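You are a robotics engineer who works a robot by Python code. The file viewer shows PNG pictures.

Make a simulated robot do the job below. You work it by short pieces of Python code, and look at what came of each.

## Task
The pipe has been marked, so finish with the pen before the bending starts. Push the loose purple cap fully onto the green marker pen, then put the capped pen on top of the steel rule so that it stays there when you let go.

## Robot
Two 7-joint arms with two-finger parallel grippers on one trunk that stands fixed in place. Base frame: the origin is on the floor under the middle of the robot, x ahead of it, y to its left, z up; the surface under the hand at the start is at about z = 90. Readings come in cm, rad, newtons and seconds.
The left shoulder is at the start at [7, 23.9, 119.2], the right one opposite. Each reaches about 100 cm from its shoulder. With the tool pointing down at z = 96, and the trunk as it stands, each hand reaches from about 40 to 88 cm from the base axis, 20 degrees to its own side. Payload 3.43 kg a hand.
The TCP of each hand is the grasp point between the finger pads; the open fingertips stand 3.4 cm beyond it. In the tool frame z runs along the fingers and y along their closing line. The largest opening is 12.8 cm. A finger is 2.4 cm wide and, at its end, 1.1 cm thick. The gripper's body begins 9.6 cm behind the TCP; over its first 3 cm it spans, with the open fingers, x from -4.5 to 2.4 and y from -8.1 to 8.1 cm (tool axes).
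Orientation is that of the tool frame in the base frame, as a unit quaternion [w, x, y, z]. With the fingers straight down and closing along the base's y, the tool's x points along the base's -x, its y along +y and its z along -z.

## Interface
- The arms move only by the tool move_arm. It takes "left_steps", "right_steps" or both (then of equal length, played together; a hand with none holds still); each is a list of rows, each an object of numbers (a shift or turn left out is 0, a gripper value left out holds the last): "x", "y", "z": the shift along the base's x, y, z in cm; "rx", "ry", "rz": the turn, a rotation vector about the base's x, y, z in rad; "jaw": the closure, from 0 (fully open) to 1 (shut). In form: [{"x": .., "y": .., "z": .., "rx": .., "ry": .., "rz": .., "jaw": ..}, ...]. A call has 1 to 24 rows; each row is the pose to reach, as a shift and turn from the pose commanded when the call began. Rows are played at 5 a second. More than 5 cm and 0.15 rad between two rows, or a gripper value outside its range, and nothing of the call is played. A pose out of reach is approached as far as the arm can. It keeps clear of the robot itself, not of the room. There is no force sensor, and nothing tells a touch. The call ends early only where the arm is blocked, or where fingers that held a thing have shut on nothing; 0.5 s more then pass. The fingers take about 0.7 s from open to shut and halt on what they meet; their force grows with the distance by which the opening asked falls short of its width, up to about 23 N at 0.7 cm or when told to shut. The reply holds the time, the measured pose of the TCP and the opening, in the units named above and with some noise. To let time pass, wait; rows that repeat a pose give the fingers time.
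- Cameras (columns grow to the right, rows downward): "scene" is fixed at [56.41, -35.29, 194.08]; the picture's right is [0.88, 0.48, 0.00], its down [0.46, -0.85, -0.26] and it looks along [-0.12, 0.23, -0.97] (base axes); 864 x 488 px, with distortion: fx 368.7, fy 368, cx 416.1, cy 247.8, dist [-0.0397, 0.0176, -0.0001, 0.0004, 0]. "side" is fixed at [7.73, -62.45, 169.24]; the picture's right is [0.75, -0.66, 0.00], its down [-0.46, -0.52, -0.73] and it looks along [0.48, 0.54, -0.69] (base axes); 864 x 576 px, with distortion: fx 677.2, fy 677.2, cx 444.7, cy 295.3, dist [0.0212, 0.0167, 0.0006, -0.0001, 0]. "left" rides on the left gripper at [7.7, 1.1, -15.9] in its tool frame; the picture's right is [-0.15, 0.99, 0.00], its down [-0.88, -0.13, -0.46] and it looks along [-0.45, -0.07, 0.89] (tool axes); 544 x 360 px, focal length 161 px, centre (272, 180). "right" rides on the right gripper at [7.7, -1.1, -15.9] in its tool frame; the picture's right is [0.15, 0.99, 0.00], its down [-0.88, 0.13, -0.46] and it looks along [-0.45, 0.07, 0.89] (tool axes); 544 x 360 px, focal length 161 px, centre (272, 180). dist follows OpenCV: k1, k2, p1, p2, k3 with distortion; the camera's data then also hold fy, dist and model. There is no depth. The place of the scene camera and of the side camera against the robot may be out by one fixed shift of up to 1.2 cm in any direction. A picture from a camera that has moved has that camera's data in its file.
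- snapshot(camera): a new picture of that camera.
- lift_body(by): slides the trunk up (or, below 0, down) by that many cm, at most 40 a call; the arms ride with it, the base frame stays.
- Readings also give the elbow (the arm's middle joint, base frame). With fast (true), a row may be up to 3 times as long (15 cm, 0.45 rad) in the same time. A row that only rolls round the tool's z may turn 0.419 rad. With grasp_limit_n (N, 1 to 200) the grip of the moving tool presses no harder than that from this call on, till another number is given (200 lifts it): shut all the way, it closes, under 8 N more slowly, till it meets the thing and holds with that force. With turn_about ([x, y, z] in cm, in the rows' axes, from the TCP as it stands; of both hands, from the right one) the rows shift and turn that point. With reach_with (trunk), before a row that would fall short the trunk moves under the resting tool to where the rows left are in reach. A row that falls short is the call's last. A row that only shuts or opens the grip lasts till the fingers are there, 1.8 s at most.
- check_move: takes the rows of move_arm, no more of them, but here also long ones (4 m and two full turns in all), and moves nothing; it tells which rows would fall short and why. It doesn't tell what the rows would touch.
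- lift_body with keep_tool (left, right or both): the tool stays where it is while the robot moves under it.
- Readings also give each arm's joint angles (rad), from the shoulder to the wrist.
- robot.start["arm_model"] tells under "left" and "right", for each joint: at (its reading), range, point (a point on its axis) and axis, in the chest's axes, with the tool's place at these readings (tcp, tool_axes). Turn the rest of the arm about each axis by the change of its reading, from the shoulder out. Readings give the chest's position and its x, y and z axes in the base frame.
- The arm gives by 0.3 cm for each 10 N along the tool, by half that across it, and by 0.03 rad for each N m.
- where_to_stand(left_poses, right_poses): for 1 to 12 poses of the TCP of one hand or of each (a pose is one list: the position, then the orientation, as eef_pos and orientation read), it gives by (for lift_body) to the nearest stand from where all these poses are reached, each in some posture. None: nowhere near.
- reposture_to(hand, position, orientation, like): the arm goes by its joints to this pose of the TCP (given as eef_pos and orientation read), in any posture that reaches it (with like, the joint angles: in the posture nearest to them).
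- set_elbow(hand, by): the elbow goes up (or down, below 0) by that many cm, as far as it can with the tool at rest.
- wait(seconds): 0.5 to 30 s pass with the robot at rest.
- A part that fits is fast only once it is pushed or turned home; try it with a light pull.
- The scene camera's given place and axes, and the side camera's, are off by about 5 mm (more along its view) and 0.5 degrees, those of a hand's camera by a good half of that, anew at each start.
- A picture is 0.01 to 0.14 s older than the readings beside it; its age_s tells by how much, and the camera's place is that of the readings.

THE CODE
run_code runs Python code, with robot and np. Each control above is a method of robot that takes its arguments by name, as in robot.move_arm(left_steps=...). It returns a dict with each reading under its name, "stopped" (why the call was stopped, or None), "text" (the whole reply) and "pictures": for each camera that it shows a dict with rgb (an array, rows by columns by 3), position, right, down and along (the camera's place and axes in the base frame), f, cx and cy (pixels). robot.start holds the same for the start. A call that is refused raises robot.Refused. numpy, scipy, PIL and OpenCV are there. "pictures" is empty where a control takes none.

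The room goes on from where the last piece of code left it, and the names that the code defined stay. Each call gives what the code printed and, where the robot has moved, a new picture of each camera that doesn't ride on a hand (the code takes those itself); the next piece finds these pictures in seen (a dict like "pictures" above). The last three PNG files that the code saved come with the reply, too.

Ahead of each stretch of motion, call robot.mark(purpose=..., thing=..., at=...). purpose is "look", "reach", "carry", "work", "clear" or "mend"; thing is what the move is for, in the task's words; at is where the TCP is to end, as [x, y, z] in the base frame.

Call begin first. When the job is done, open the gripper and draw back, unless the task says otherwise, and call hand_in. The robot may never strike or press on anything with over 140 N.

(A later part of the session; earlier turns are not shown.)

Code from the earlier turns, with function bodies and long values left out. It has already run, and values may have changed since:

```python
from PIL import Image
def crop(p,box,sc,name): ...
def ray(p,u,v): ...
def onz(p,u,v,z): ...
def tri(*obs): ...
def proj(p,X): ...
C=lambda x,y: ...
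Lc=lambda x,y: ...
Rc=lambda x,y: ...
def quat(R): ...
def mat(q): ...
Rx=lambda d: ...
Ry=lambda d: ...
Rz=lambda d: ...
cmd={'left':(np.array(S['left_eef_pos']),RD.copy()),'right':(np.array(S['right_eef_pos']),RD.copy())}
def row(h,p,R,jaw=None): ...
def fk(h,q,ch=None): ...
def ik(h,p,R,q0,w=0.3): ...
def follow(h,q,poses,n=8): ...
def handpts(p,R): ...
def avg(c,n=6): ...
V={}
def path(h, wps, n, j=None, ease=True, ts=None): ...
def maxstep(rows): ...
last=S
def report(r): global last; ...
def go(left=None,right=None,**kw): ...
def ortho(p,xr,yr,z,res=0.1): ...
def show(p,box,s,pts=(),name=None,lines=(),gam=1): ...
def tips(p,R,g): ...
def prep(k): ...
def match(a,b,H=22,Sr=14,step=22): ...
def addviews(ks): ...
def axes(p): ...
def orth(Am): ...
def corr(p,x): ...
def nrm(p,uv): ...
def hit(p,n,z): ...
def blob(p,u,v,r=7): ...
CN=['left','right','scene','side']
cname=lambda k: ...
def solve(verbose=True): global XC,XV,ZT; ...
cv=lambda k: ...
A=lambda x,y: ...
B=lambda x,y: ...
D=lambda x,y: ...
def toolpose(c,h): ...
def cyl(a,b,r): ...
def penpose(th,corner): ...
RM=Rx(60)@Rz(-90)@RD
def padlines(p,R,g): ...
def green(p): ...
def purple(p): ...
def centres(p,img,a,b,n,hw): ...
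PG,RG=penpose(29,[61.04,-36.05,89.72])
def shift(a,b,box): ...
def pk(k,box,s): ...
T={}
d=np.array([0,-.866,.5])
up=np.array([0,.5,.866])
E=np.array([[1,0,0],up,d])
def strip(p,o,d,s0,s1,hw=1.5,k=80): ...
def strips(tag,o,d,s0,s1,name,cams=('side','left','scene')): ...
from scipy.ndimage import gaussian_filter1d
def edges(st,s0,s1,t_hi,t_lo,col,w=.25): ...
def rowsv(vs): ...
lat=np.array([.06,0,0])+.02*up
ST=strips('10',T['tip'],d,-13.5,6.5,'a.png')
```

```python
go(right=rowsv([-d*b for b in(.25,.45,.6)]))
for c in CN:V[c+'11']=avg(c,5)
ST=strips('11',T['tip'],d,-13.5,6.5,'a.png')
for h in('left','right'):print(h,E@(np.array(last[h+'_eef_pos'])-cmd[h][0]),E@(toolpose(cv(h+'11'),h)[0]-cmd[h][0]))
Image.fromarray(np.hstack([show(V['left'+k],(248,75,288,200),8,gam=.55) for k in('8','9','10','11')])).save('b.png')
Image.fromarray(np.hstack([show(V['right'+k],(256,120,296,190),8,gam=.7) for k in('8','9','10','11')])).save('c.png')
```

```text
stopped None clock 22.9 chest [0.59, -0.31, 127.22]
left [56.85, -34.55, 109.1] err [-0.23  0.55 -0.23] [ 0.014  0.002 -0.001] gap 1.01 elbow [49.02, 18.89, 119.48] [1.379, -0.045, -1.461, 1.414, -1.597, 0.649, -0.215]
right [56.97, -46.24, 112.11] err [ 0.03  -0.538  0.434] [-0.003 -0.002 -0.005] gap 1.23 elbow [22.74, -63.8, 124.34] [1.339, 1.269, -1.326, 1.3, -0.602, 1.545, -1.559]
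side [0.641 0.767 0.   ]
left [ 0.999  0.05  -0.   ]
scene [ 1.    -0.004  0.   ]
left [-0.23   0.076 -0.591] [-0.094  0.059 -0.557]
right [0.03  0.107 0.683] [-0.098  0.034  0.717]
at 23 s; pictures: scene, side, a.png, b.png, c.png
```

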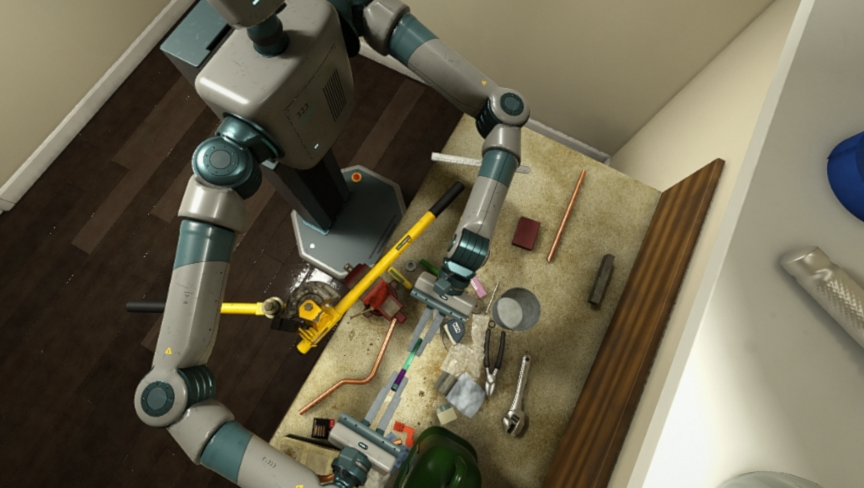

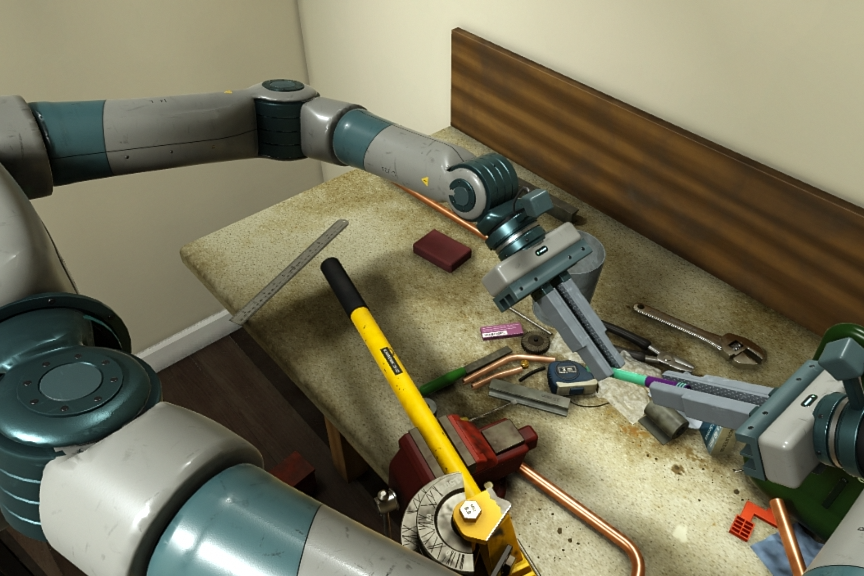

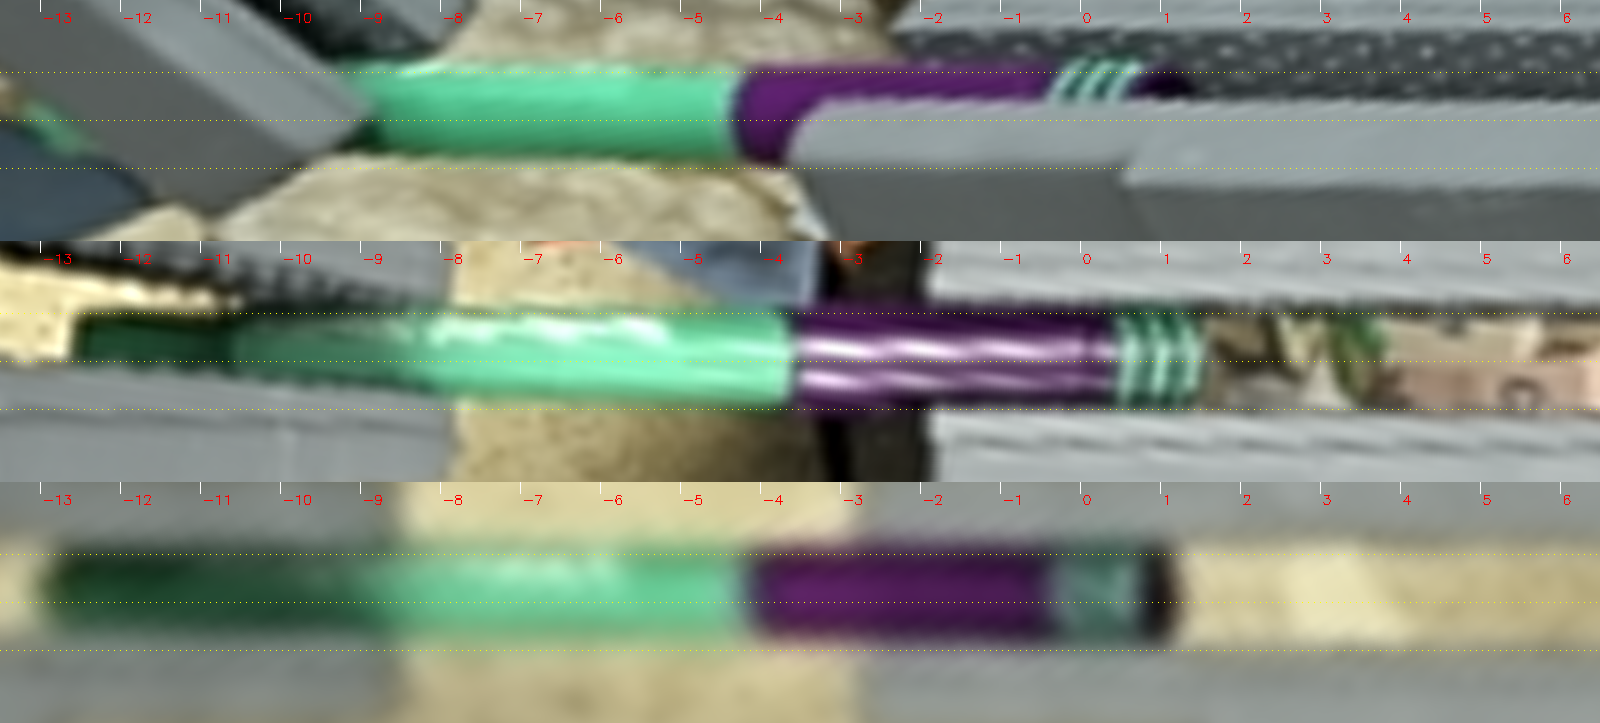

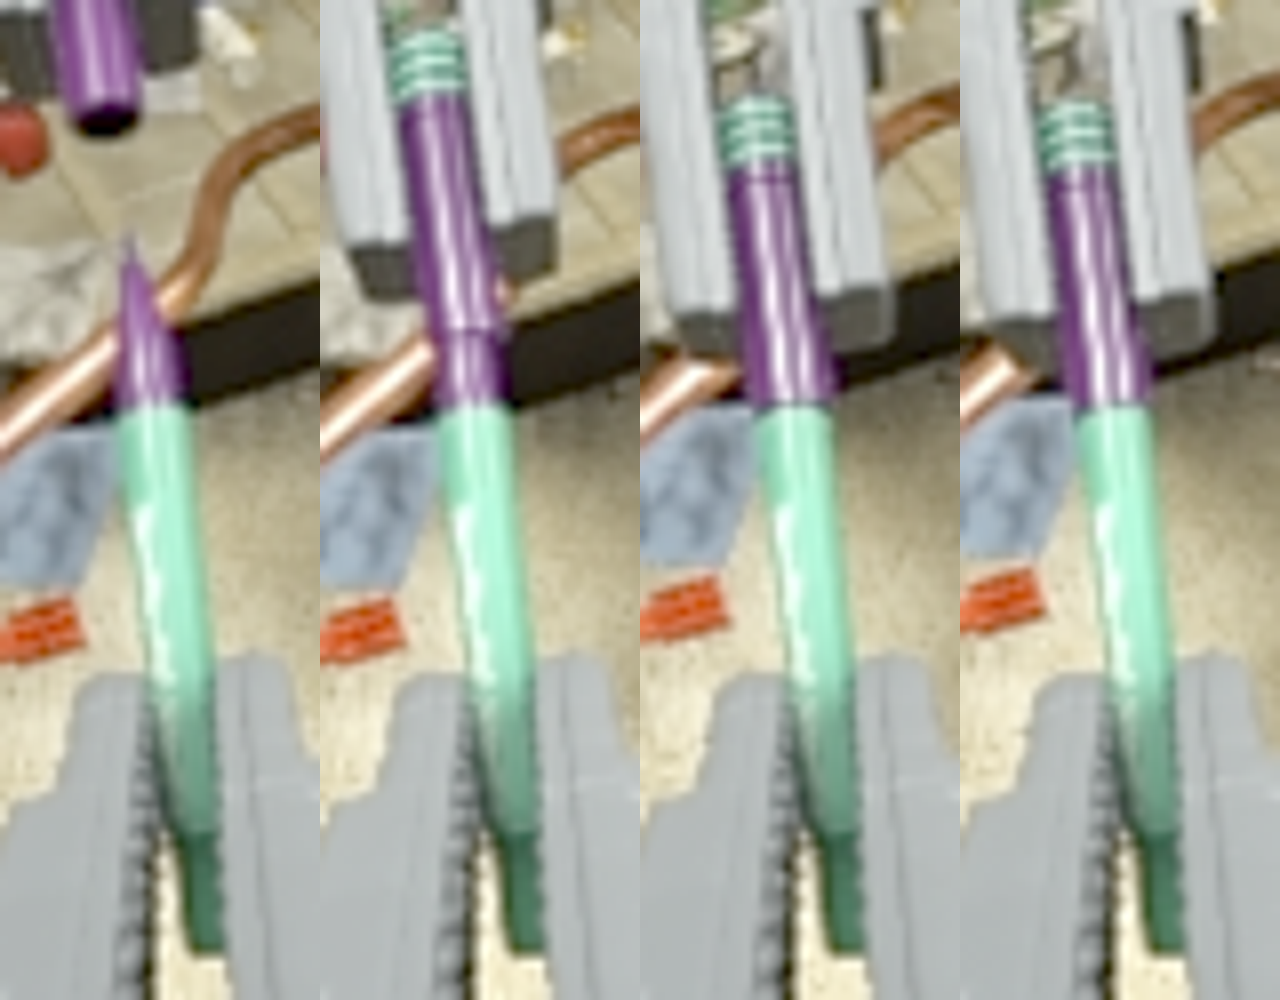

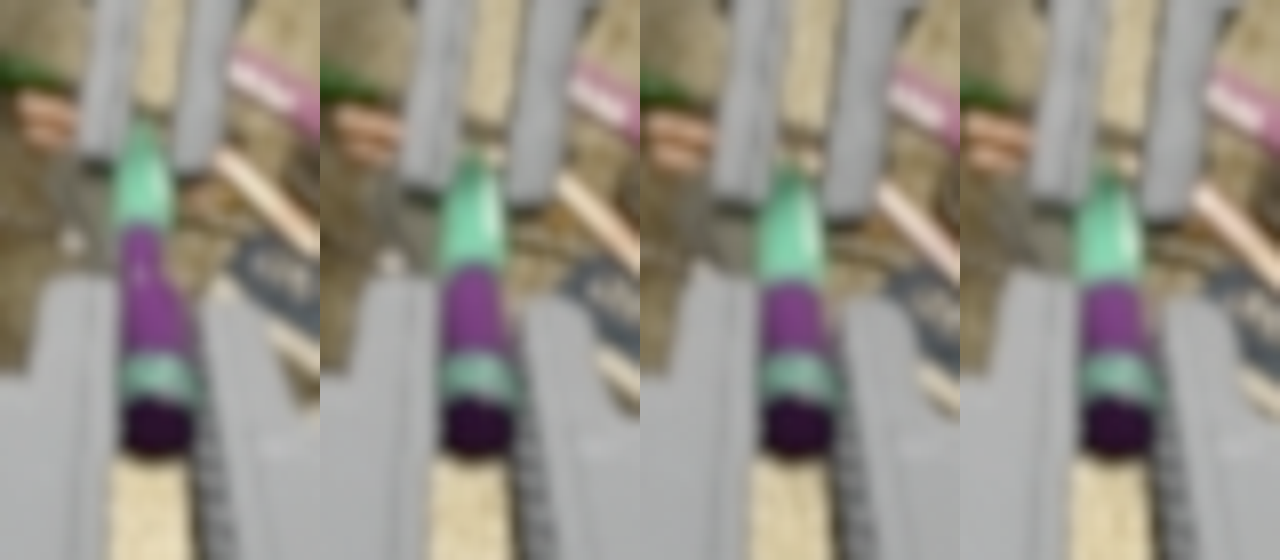

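```python
go(right=rowsv([d*b for b in(.5,1.0,1.35,1.55)]))
for c in CN:V[c+'12']=avg(c,5)
ST=strips('12',T['tip'],d,-13.5,6.5,'a.png')
for h in('left','right'):print(h,E@(np.array(last[h+'_eef_pos'])-cmd[h][0]),E@(toolpose(cv(h+'12'),h)[0]-cmd[h][0]))
Image.fromarray(np.hstack([show(V['left'+k],(248,75,288,200),8,gam=.55) for k in('9','10','11','12')])).save('b.png')
for k in('10','12'):print(k,'rings',shift(V['left11'],V['left'+k],(256,85,270,99)),'tail',shift(V['left11'],V['left'+k],(268,176,279,197)))
for k in('9','10','11','12'):print(k,'left hand in side view',shift(V['side8'],V['side'+k],(495,250,585,300)))
```

```text
stopped None clock 24.2 chest [0.58, -0.32, 127.22]
left [56.81, -35.18, 109.38] err [-0.27 -0.08  0.05] [0.001 0.001 0.002] gap 1.01 elbow [48.84, 18.31, 119.49] [1.379, -0.056, -1.457, 1.407, -1.6, 0.639, -0.213]
right [56.89, -46.9, 112.48] err [-0.05   0.145  0.029] [-0.002  0.    -0.   ] gap 1.23 elbow [22.52, -64.04, 124.42] [1.342, 1.267, -1.319, 1.283, -0.6, 1.567, -1.56]
side [0.641 0.767 0.   ]
left [0.998 0.058 0.   ]
scene [ 1.    -0.004  0.   ]
left [-0.27   0.003  0.094] [-0.23  -0.014  0.068]
right [-0.05   0.098 -0.111] [-0.154  0.011 -0.104]
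10 rings (array([ 0.109, -0.804], dtype=float32), 0.962) tail (array([ 0.015, -0.014], dtype=float32), 1.0)
12 rings (array([-0.078,  0.303], dtype=float32), 0.962) tail (array([-0.012,  0.074], dtype=float32), 0.995)
9 left hand in side view (array([-0.161, -0.634], dtype=float32), 0.996)
10 left hand in side view (array([-1.894, -1.039], dtype=float32), 0.994)
11 left hand in side view (array([-2.825, -1.253], dtype=float32), 0.987)
12 left hand in side view (array([-0.133, -0.028], dtype=float32), 0.997)
at 24 s; pictures: scene, side, a.png, b.png
```

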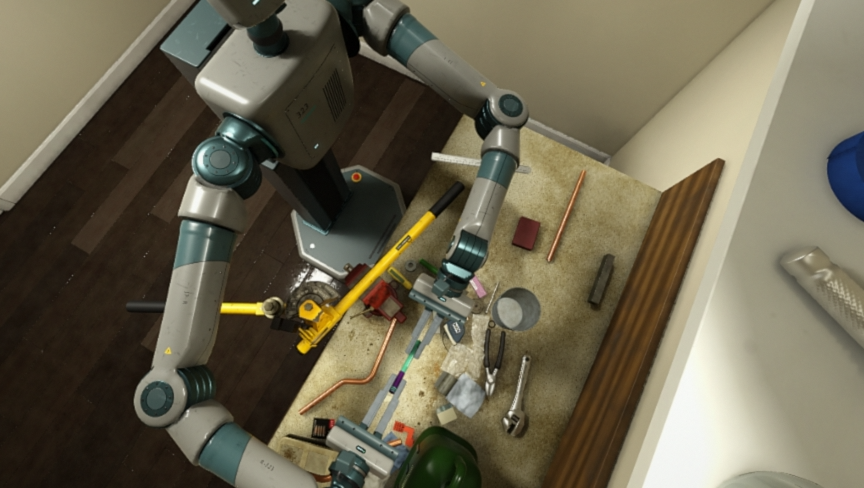

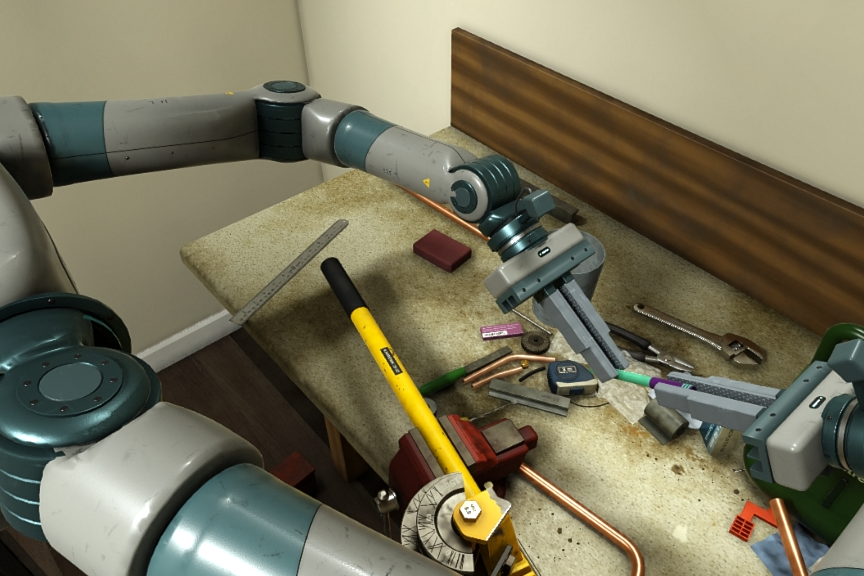

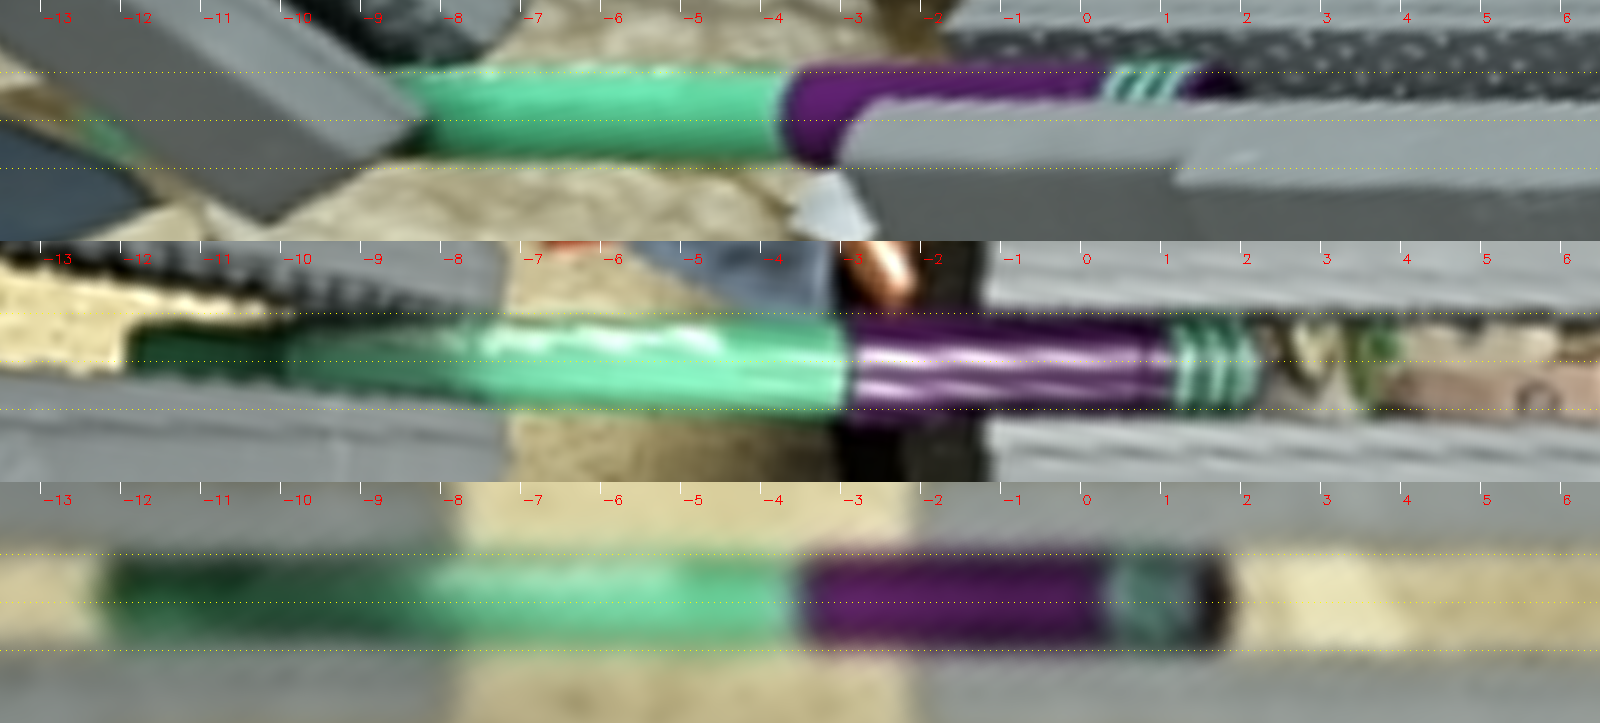

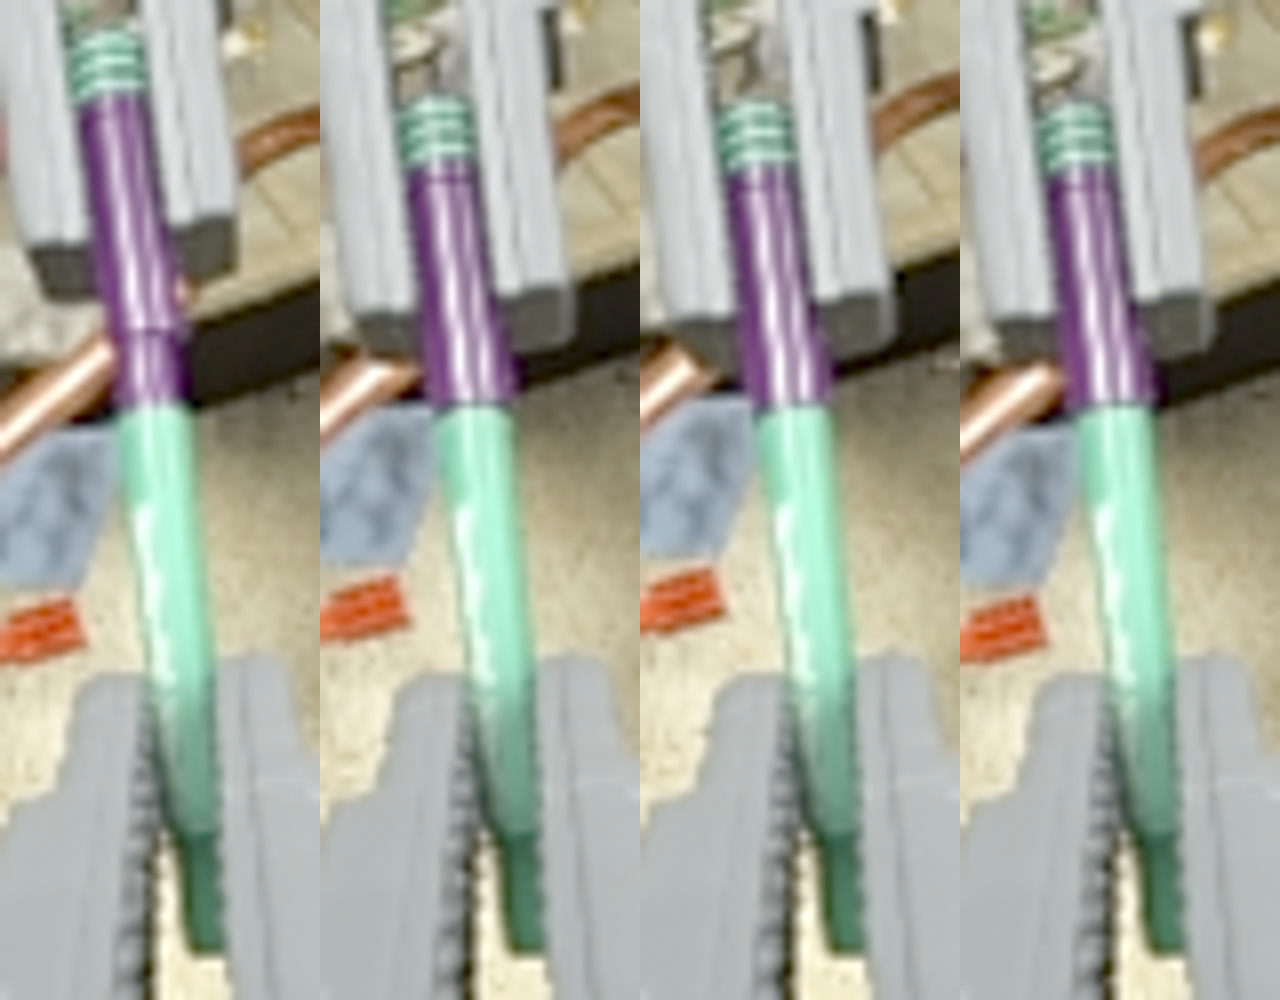

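```python
go(right=rowsv([d*.2]))
for c in CN:V[c+'13']=avg(c,5)
ST=strips('13',T['tip'],d,-13.5,6.5,'a.png')
for h in('left','right'):print(h,E@(np.array(last[h+'_eef_pos'])-cmd[h][0]),E@(toolpose(cv(h+'13'),h)[0]-cmd[h][0]))
for k in('12','13'):print(k,'rings',shift(V['left11'],V['left'+k],(256,85,270,99)),'tail',shift(V['left11'],V['left'+k],(268,176,279,197)))
print('left hand',shift(V['side12'],V['side13'],(495,250,585,300)),'right hand',shift(V['side12'],V['side13'],(770,380,830,460)))
```

```text
stopped None clock 24.7 chest [0.58, -0.32, 127.22]
left [56.84, -35.21, 109.4] err [-0.24 -0.11  0.07] [-0.001  0.     0.003] gap 1.01 elbow [48.84, 18.31, 119.49] [1.377, -0.056, -1.456, 1.407, -1.599, 0.637, -0.215]
right [56.77, -46.83, 112.61] err [-0.17   0.388  0.059] [-0.    -0.001 -0.002] gap 1.23 elbow [22.52, -64.04, 124.42] [1.344, 1.269, -1.319, 1.281, -0.602, 1.571, -1.56]
side [0.641 0.767 0.   ]
left [0.998 0.056 0.   ]
scene [ 1.    -0.004  0.   ]
left [-0.24   0.006  0.13 ] [-0.176  0.022  0.145]
right [-0.17   0.245 -0.306] [-0.253  0.13  -0.174]
12 rings (array([-0.078,  0.303], dtype=float32), 0.962) tail (array([-0.012,  0.074], dtype=float32), 0.995)
13 rings (array([-0.074,  0.36 ], dtype=float32), 0.946) tail (array([0.026, 0.045], dtype=float32), 0.995)
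left hand (array([0.345, 0.144], dtype=float32), 0.993) right hand (array([1.159, 0.059], dtype=float32), 0.998)
at 25 s; pictures: scene, side, a.png
```

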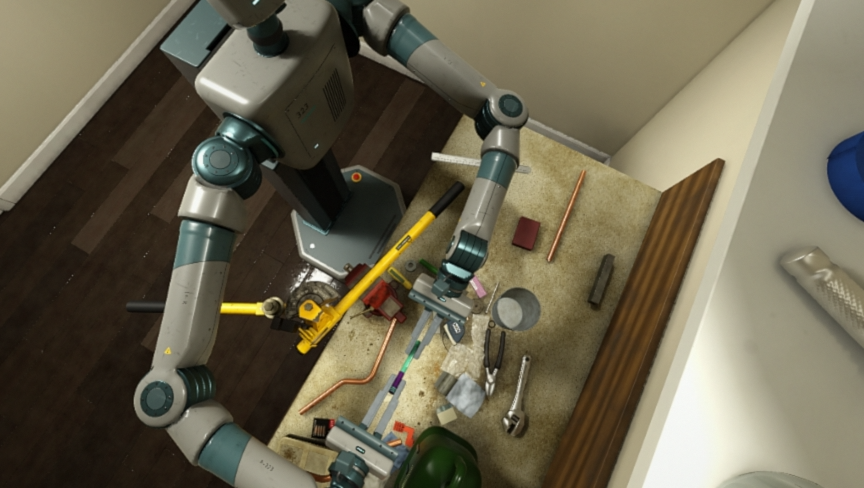

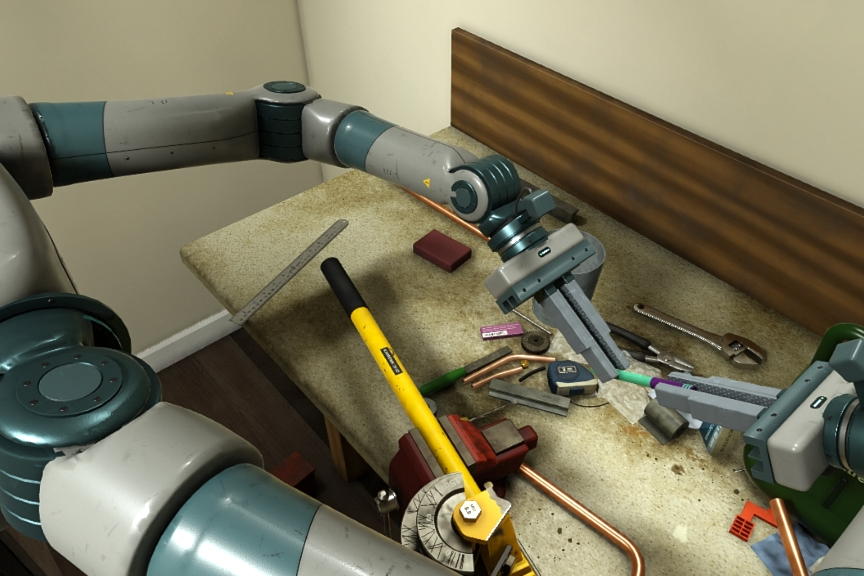

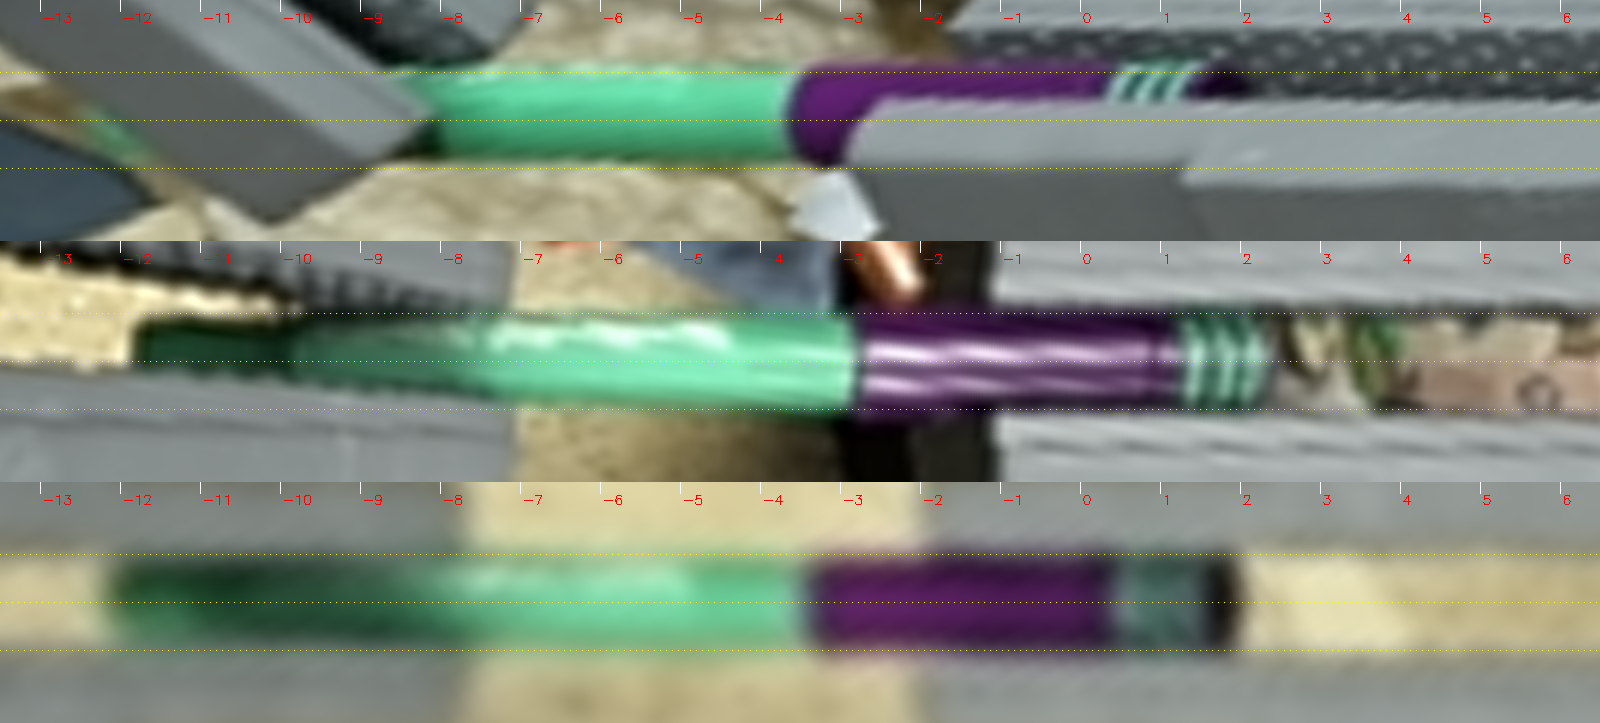

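```python
s5=cv('side5');print('wall',onz(s5,150,374,0),onz(s5,235,331,0),onz(cv('scene5'),420,80,0))
ims=[ortho(cv(k),(30,66),(12,34),ZT+.08,0.05) for k in('side5','scene5','left0','left1')]
Image.fromarray(np.hstack(ims)).save('a.png')
CH=(np.array(last['chest position']),np.array(last['chest axes']).T);ql=np.array(last['left_joint angles'])
for yaw,cx in((110,46),(-70,54)):
    R=Rz(yaw)@RG;cor=np.array([cx,17+(cx-33.5)*.364,90.15]);p=cor-R@[-1.2,0,3.4];print(yaw,p)
    w=[([58,-22,111],Rx(-22)@RG),([59,5,112],Rz(yaw*.55)@Rx(-5)@RG),(p+[1,-2,10],R),(p,R)]
    follow('left',ql,w)
    print(robot.check_move(left_steps=[row('left',*a) for a in w])['text'])
```

```text
wall [ 31.17  103.872   0.   ] [ 60.638 102.787   0.   ] [-17.829 104.392   0.   ]
110 [45.437 21.345 93.705]
left [ 58 -22 111] q [ 1.453  0.198 -1.448  1.62  -1.503  0.797 -0.227] err 0.0 0.0 elbow [ 49.  29. 123.] wrist [ 58.  -4. 126.]
left [ 59   5 112] q [ 1.618  0.599 -1.501  2.162 -2.006  1.338  1.1  ] err 0.0 0.0 elbow [ 44.  45. 129.] wrist [ 48.  11. 132.]
left [ 46.437  19.345 103.705] q [ 1.443  0.688 -1.531  2.493 -2.076  1.891  2.077] err 1.44 1.44 elbow [ 42.  48. 123.] wrist [ 37.  15. 124.]
left [45.437 21.345 93.705] q [ 1.035  0.762 -1.451  2.493 -2.482  1.915  1.909] err 0.48 1.48 elbow [ 36.  51. 111.] wrist [ 35.  17. 114.]
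left hand would fall short: row 3, 4 (row 3: joint 4 at its end (1 is at the shoulder); short by 3.2 cm and 0.14 rad; the last pose is in reach with the trunk moved by 5.0 cm; with reach_with the robot looks for a place from which the rows are in reach)
-70 [54.563 24.667 93.705]
left [ 58 -22 111] q [ 1.453  0.198 -1.448  1.62  -1.503  0.797 -0.227] err 0.0 0.0 elbow [ 49.  29. 123.] wrist [ 58.  -4. 126.]
left [ 59   5 112] q [ 1.501  0.493 -1.339  1.491 -1.086  1.559 -1.207] err 0.0 0.0 elbow [ 46.  41. 125.] wrist [ 67.  15. 132.]
left [ 55.563  22.667 103.705] q [ 1.411  0.711 -1.395  1.554 -1.211  1.817 -1.888] err 0.0 0.0 elbow [ 41.  49. 122.] wrist [ 66.  27. 124.]
left [54.563 24.667 93.705] q [ 1.273  0.739 -1.445  1.533 -1.324  1.699 -1.993] err 0.0 0.0 elbow [ 39.  50. 118.] wrist [ 65.  29. 114.]
every row is in reach
at 25 s; pictures: scene, side, a.png
```

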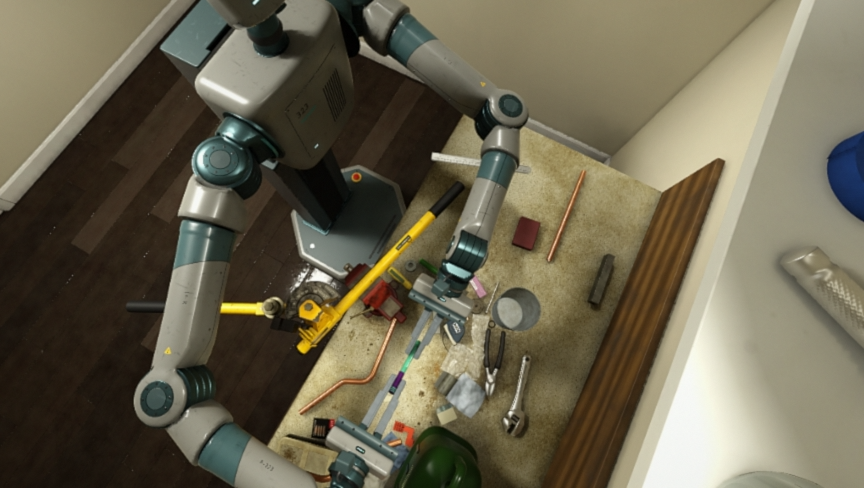

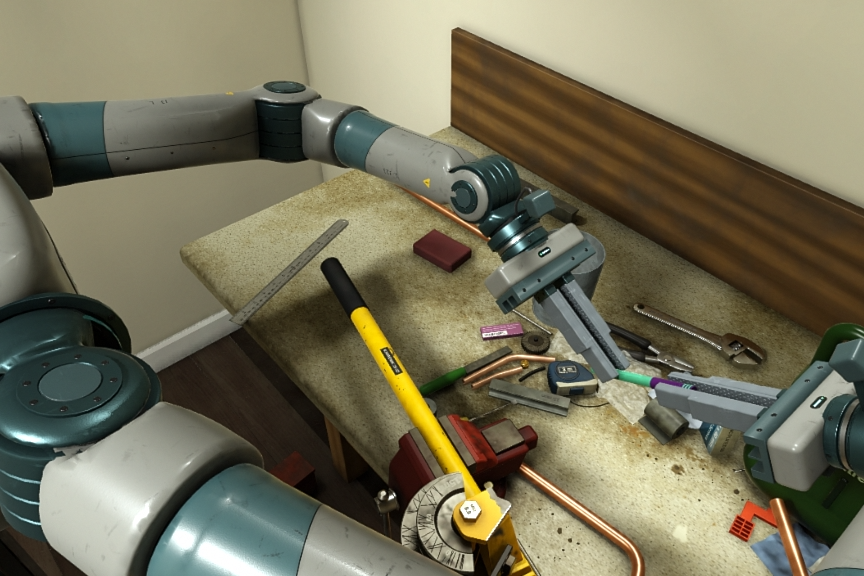

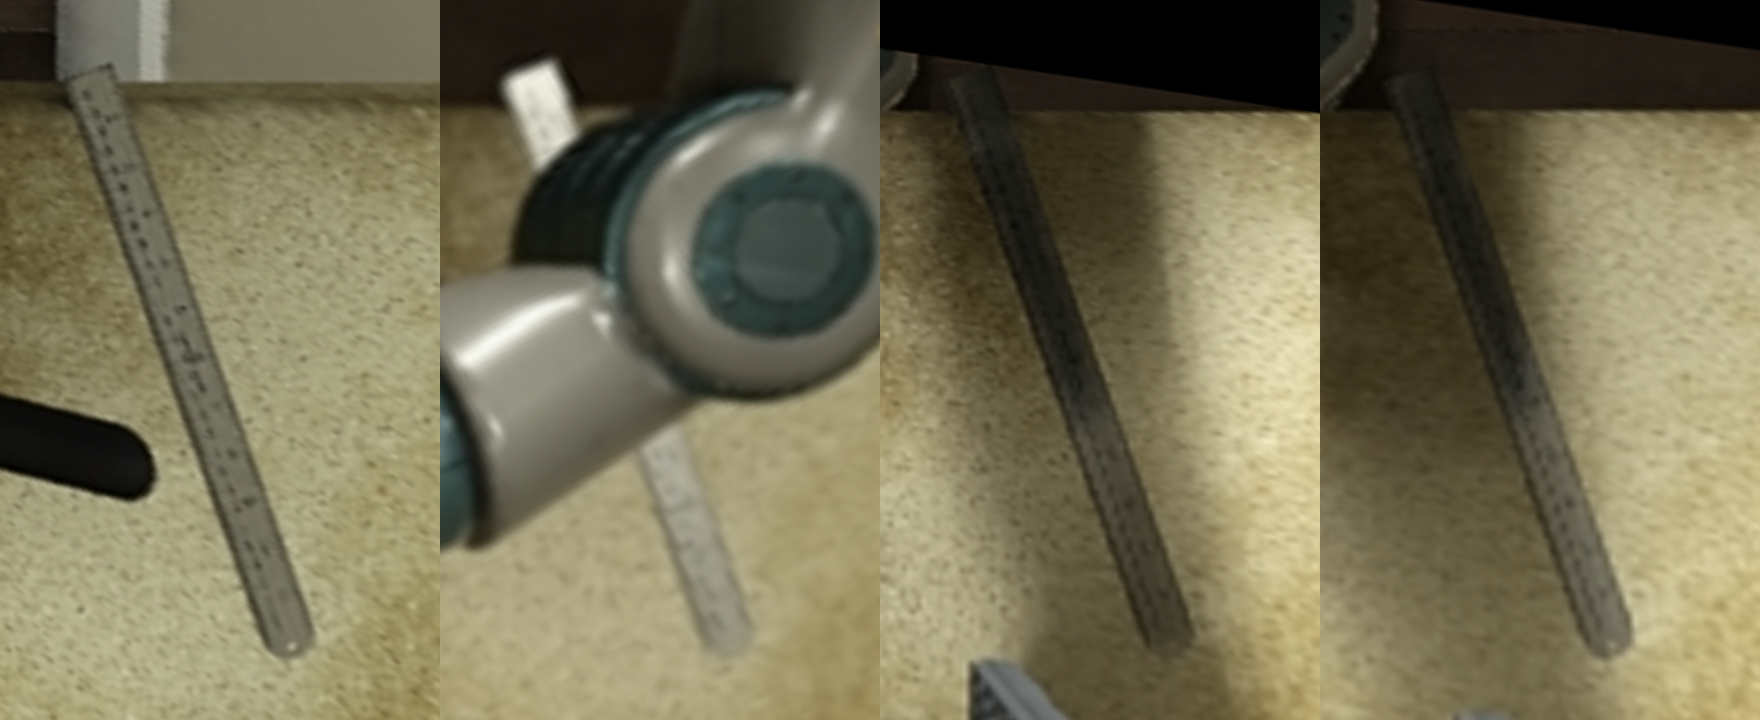

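```python
robot.mark(purpose='clear',thing='purple cap',at=[float(a) for a in cmd['right'][0]+7*d])
rows=rowsv([d*b for b in(-.2,.8,3,5.5,7)])
for r_,j in zip(rows,(.72,.55,.3,0,0)):r_['jaw']=j
go(right=rows)
for c in CN:V[c+'14']=avg(c,5)
ST=strips('14',T['tip'],d,-13.5,6.5,'a.png')
for c in ST:
    print(c)
    for s0 in(-8,-7,-6,-5):print(edges(ST[c],s0,s0+1,.6,-.55,'g'))
    for s0 in(-3,-2,-1):print(edges(ST[c],s0,s0+.9,.62,-.6,'p'))
print('rings',shift(V['left11'],V['left14'],(258,87,268,97)),'tail',shift(V['left7'],V['left14'],(268,176,279,197)))
```

```text
stopped None clock 26.2 chest [0.59, -0.34, 127.22]
left [56.8, -35.17, 109.47] err [-0.28 -0.07  0.14] [0.001 0.001 0.001] gap 1.01 elbow [48.86, 18.32, 119.68] [1.379, -0.054, -1.457, 1.41, -1.602, 0.637, -0.209]
right [56.71, -53.38, 116.08] err [-0.23  -0.1    0.029] [ 0.004  0.002 -0.001] gap 12.8 elbow [23.85, -63.44, 125.31] [1.414, 1.236, -1.279, 1.04, -0.634, 1.794, -1.592]
side [0.641 0.767 0.   ]
left [0.999 0.052 0.   ]
scene [ 1.    -0.004  0.   ]
side
[-7.5    0.638 -0.425  0.106  1.062]
[-6.5    0.65  -0.412  0.119  1.062]
[-5.5    0.65  -0.425  0.113  1.075]
[-4.5    0.638 -0.45   0.094  1.087]
[-2.55   0.713 -0.575  0.069  1.287]
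[-1.55   0.6   -0.662 -0.031  1.262]
[-0.55   0.538 -0.75  -0.106  1.287]
left
[-7.5    0.725 -0.312  0.206  1.037]
[-6.5    0.35  -0.387 -0.019  0.737]
[-5.5    0.35  -0.4   -0.025  0.75 ]
[-4.5    0.75  -0.425  0.163  1.175]
[-2.55   0.375 -0.362  0.006  0.737]
[-1.55   0.738 -0.362  0.188  1.1  ]
[-0.55   0.688 -0.575  0.056  1.262]
scene
[-7.5    0.438 -0.412  0.013  0.85 ]
[-6.5    0.538 -0.437  0.05   0.975]
[-5.5    0.538 -0.462  0.038  1.   ]
[-4.5    0.588 -0.437  0.075  1.025]
[-2.55   0.675 -0.537  0.069  1.212]
[-1.55  0.65 -0.55  0.05  1.2 ]
[-0.55   0.638 -0.587  0.025  1.225]
Traceback (most recent call last):
  File "code29", line 12, in <module>
    print('rings',shift(V['left11'],V['left14'],(258,87,268,97)),'tail',shift(V['left7'],V['left14'],(268,176,279,197)))
                  ~~~~~^^^^^^^^^^^^^^^^^^^^^^^^^^^^^^^^^^^^^^^^^
  File "code17", line 7, in shift
    w=np.eye(2,3,dtype=np.float32);cc,w=cv2.findTransformECC(f(a),f(b),w,cv2.MOTION_TRANSLATION,(3,100,1e-6));return w[:,2],round(cc,3)
                                        ~~~~~~~~~~~~~~~~~~~~^^^^^^^^^^^^^^^^^^^^^^^^^^^^^^^^^^^^^^^^^^^^^^^^^
cv2.error: OpenCV(4.12.0) /io/opencv/modules/video/src/ecc.cpp:574: error: (-7:Iterations do not converge) NaN encountered. in function 'findTransformECC'
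at 26 s; pictures: scene, side, a.png
```

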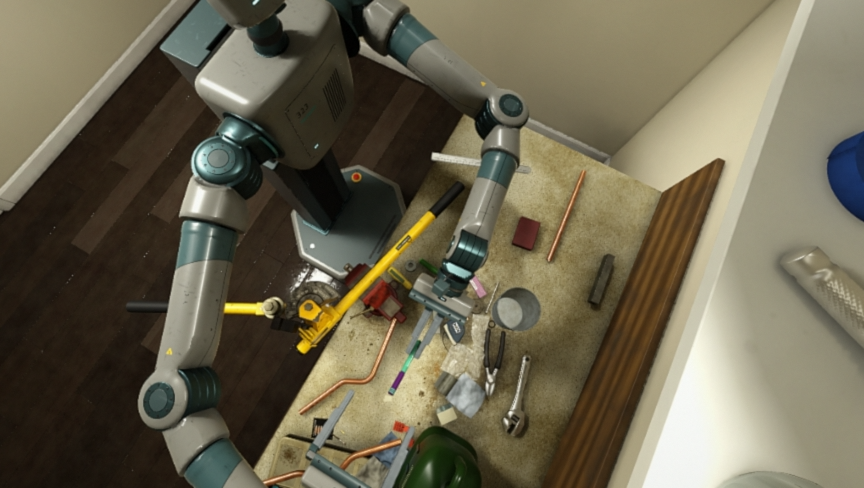

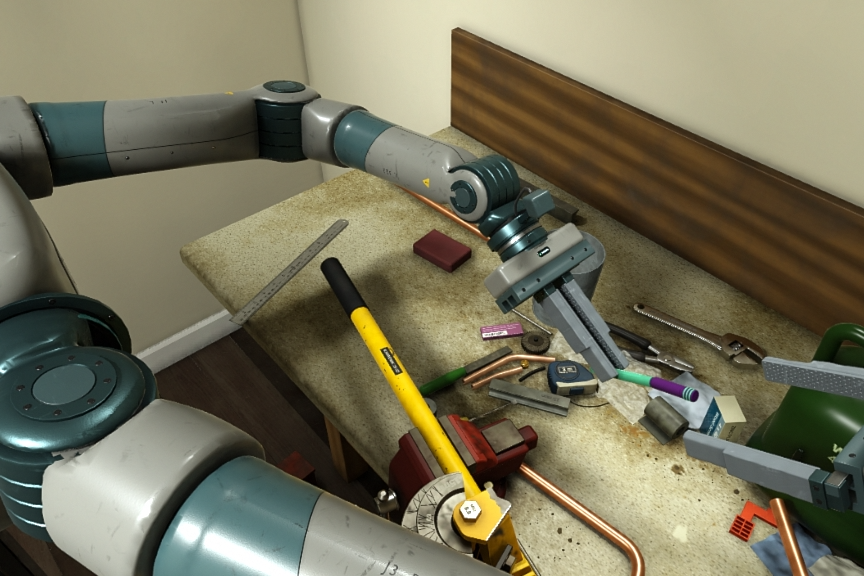

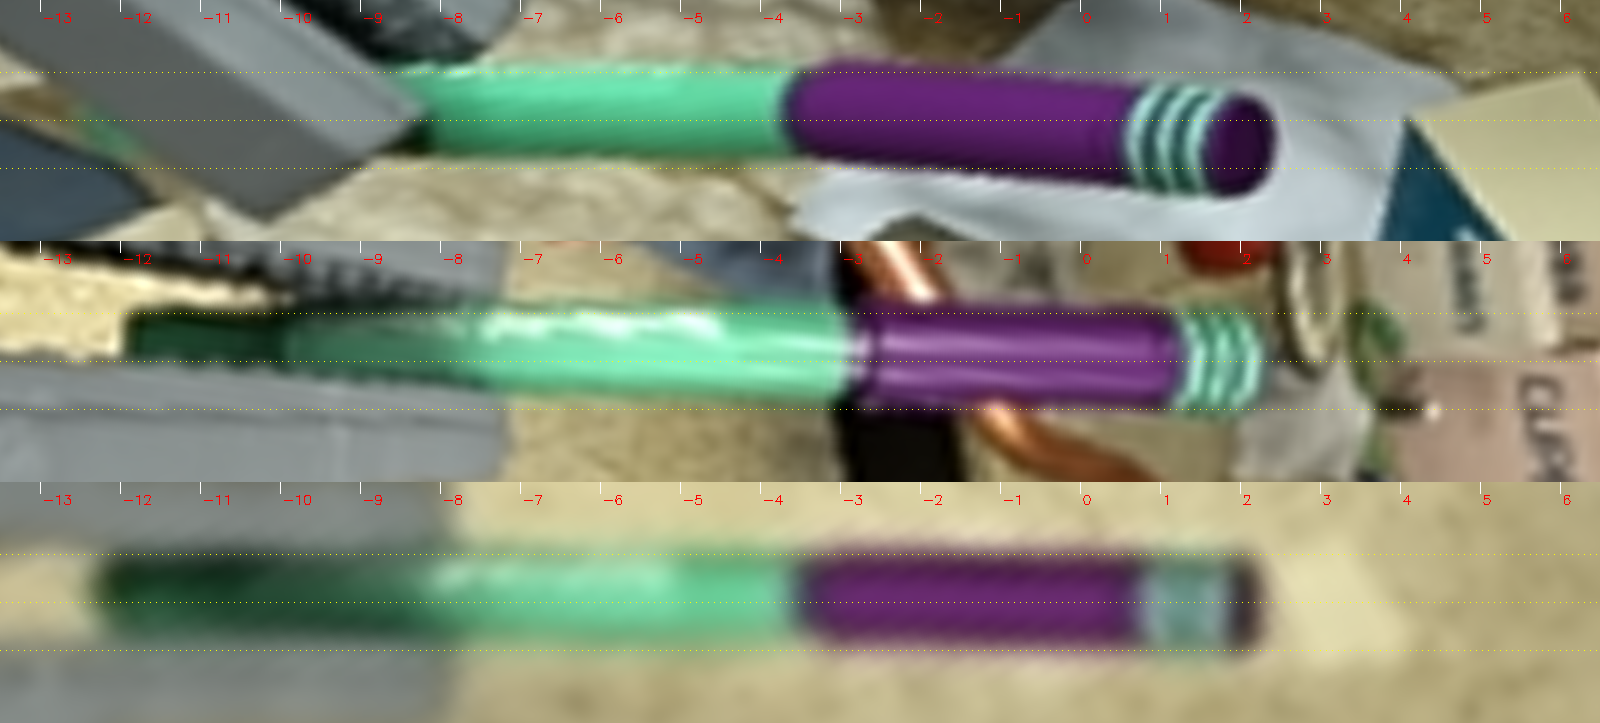

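```python
P13=cmd['right'][0]-7*d;PN=P13-.43*d
piv=PN+.18*d-4.8*d;Ra=Rx(5.6)
Pre=piv+4.8*Ra@d+[.05,0,0]
robot.mark(purpose='mend',thing='purple cap',at=[float(a) for a in Pre])
rows=path('right',[(Pre,Ra@RM)],6,j=.76)
go(right=rows)
for c in CN:V[c+'15']=avg(c,4)
ST=strips('15',T['tip'],d,-13.5,6.5,'a.png')
a=show(cv('left15'),(225,65,315,205),6);b=show(cv('right15'),(235,90,325,230),6);b2=show(cv('right12'),(235,90,325,230),6)
Image.fromarray(np.hstack([a,b,b2])).save('b.png')
```

```text
stopped None clock 27.7 chest [0.59, -0.31, 127.18]
left [56.8, -35.16, 109.46] err [-0.28 -0.06  0.13] [-0.001  0.003  0.003] gap 1.01 elbow [48.86, 18.32, 119.68] [1.379, -0.054, -1.457, 1.41, -1.602, 0.639, -0.209]
right [56.92, -47.32, 112.06] err [-0.07  -0.104  0.051] [-0.003  0.    -0.   ] gap 3.04 elbow [23.05, -63.52, 123.85] [1.318, 1.257, -1.342, 1.223, -0.503, 1.592, -1.627]
side [0.641 0.767 0.   ]
left [0.999 0.051 0.   ]
scene [ 1.    -0.004  0.   ]
at 28 s; pictures: scene, side, a.png, b.png
```

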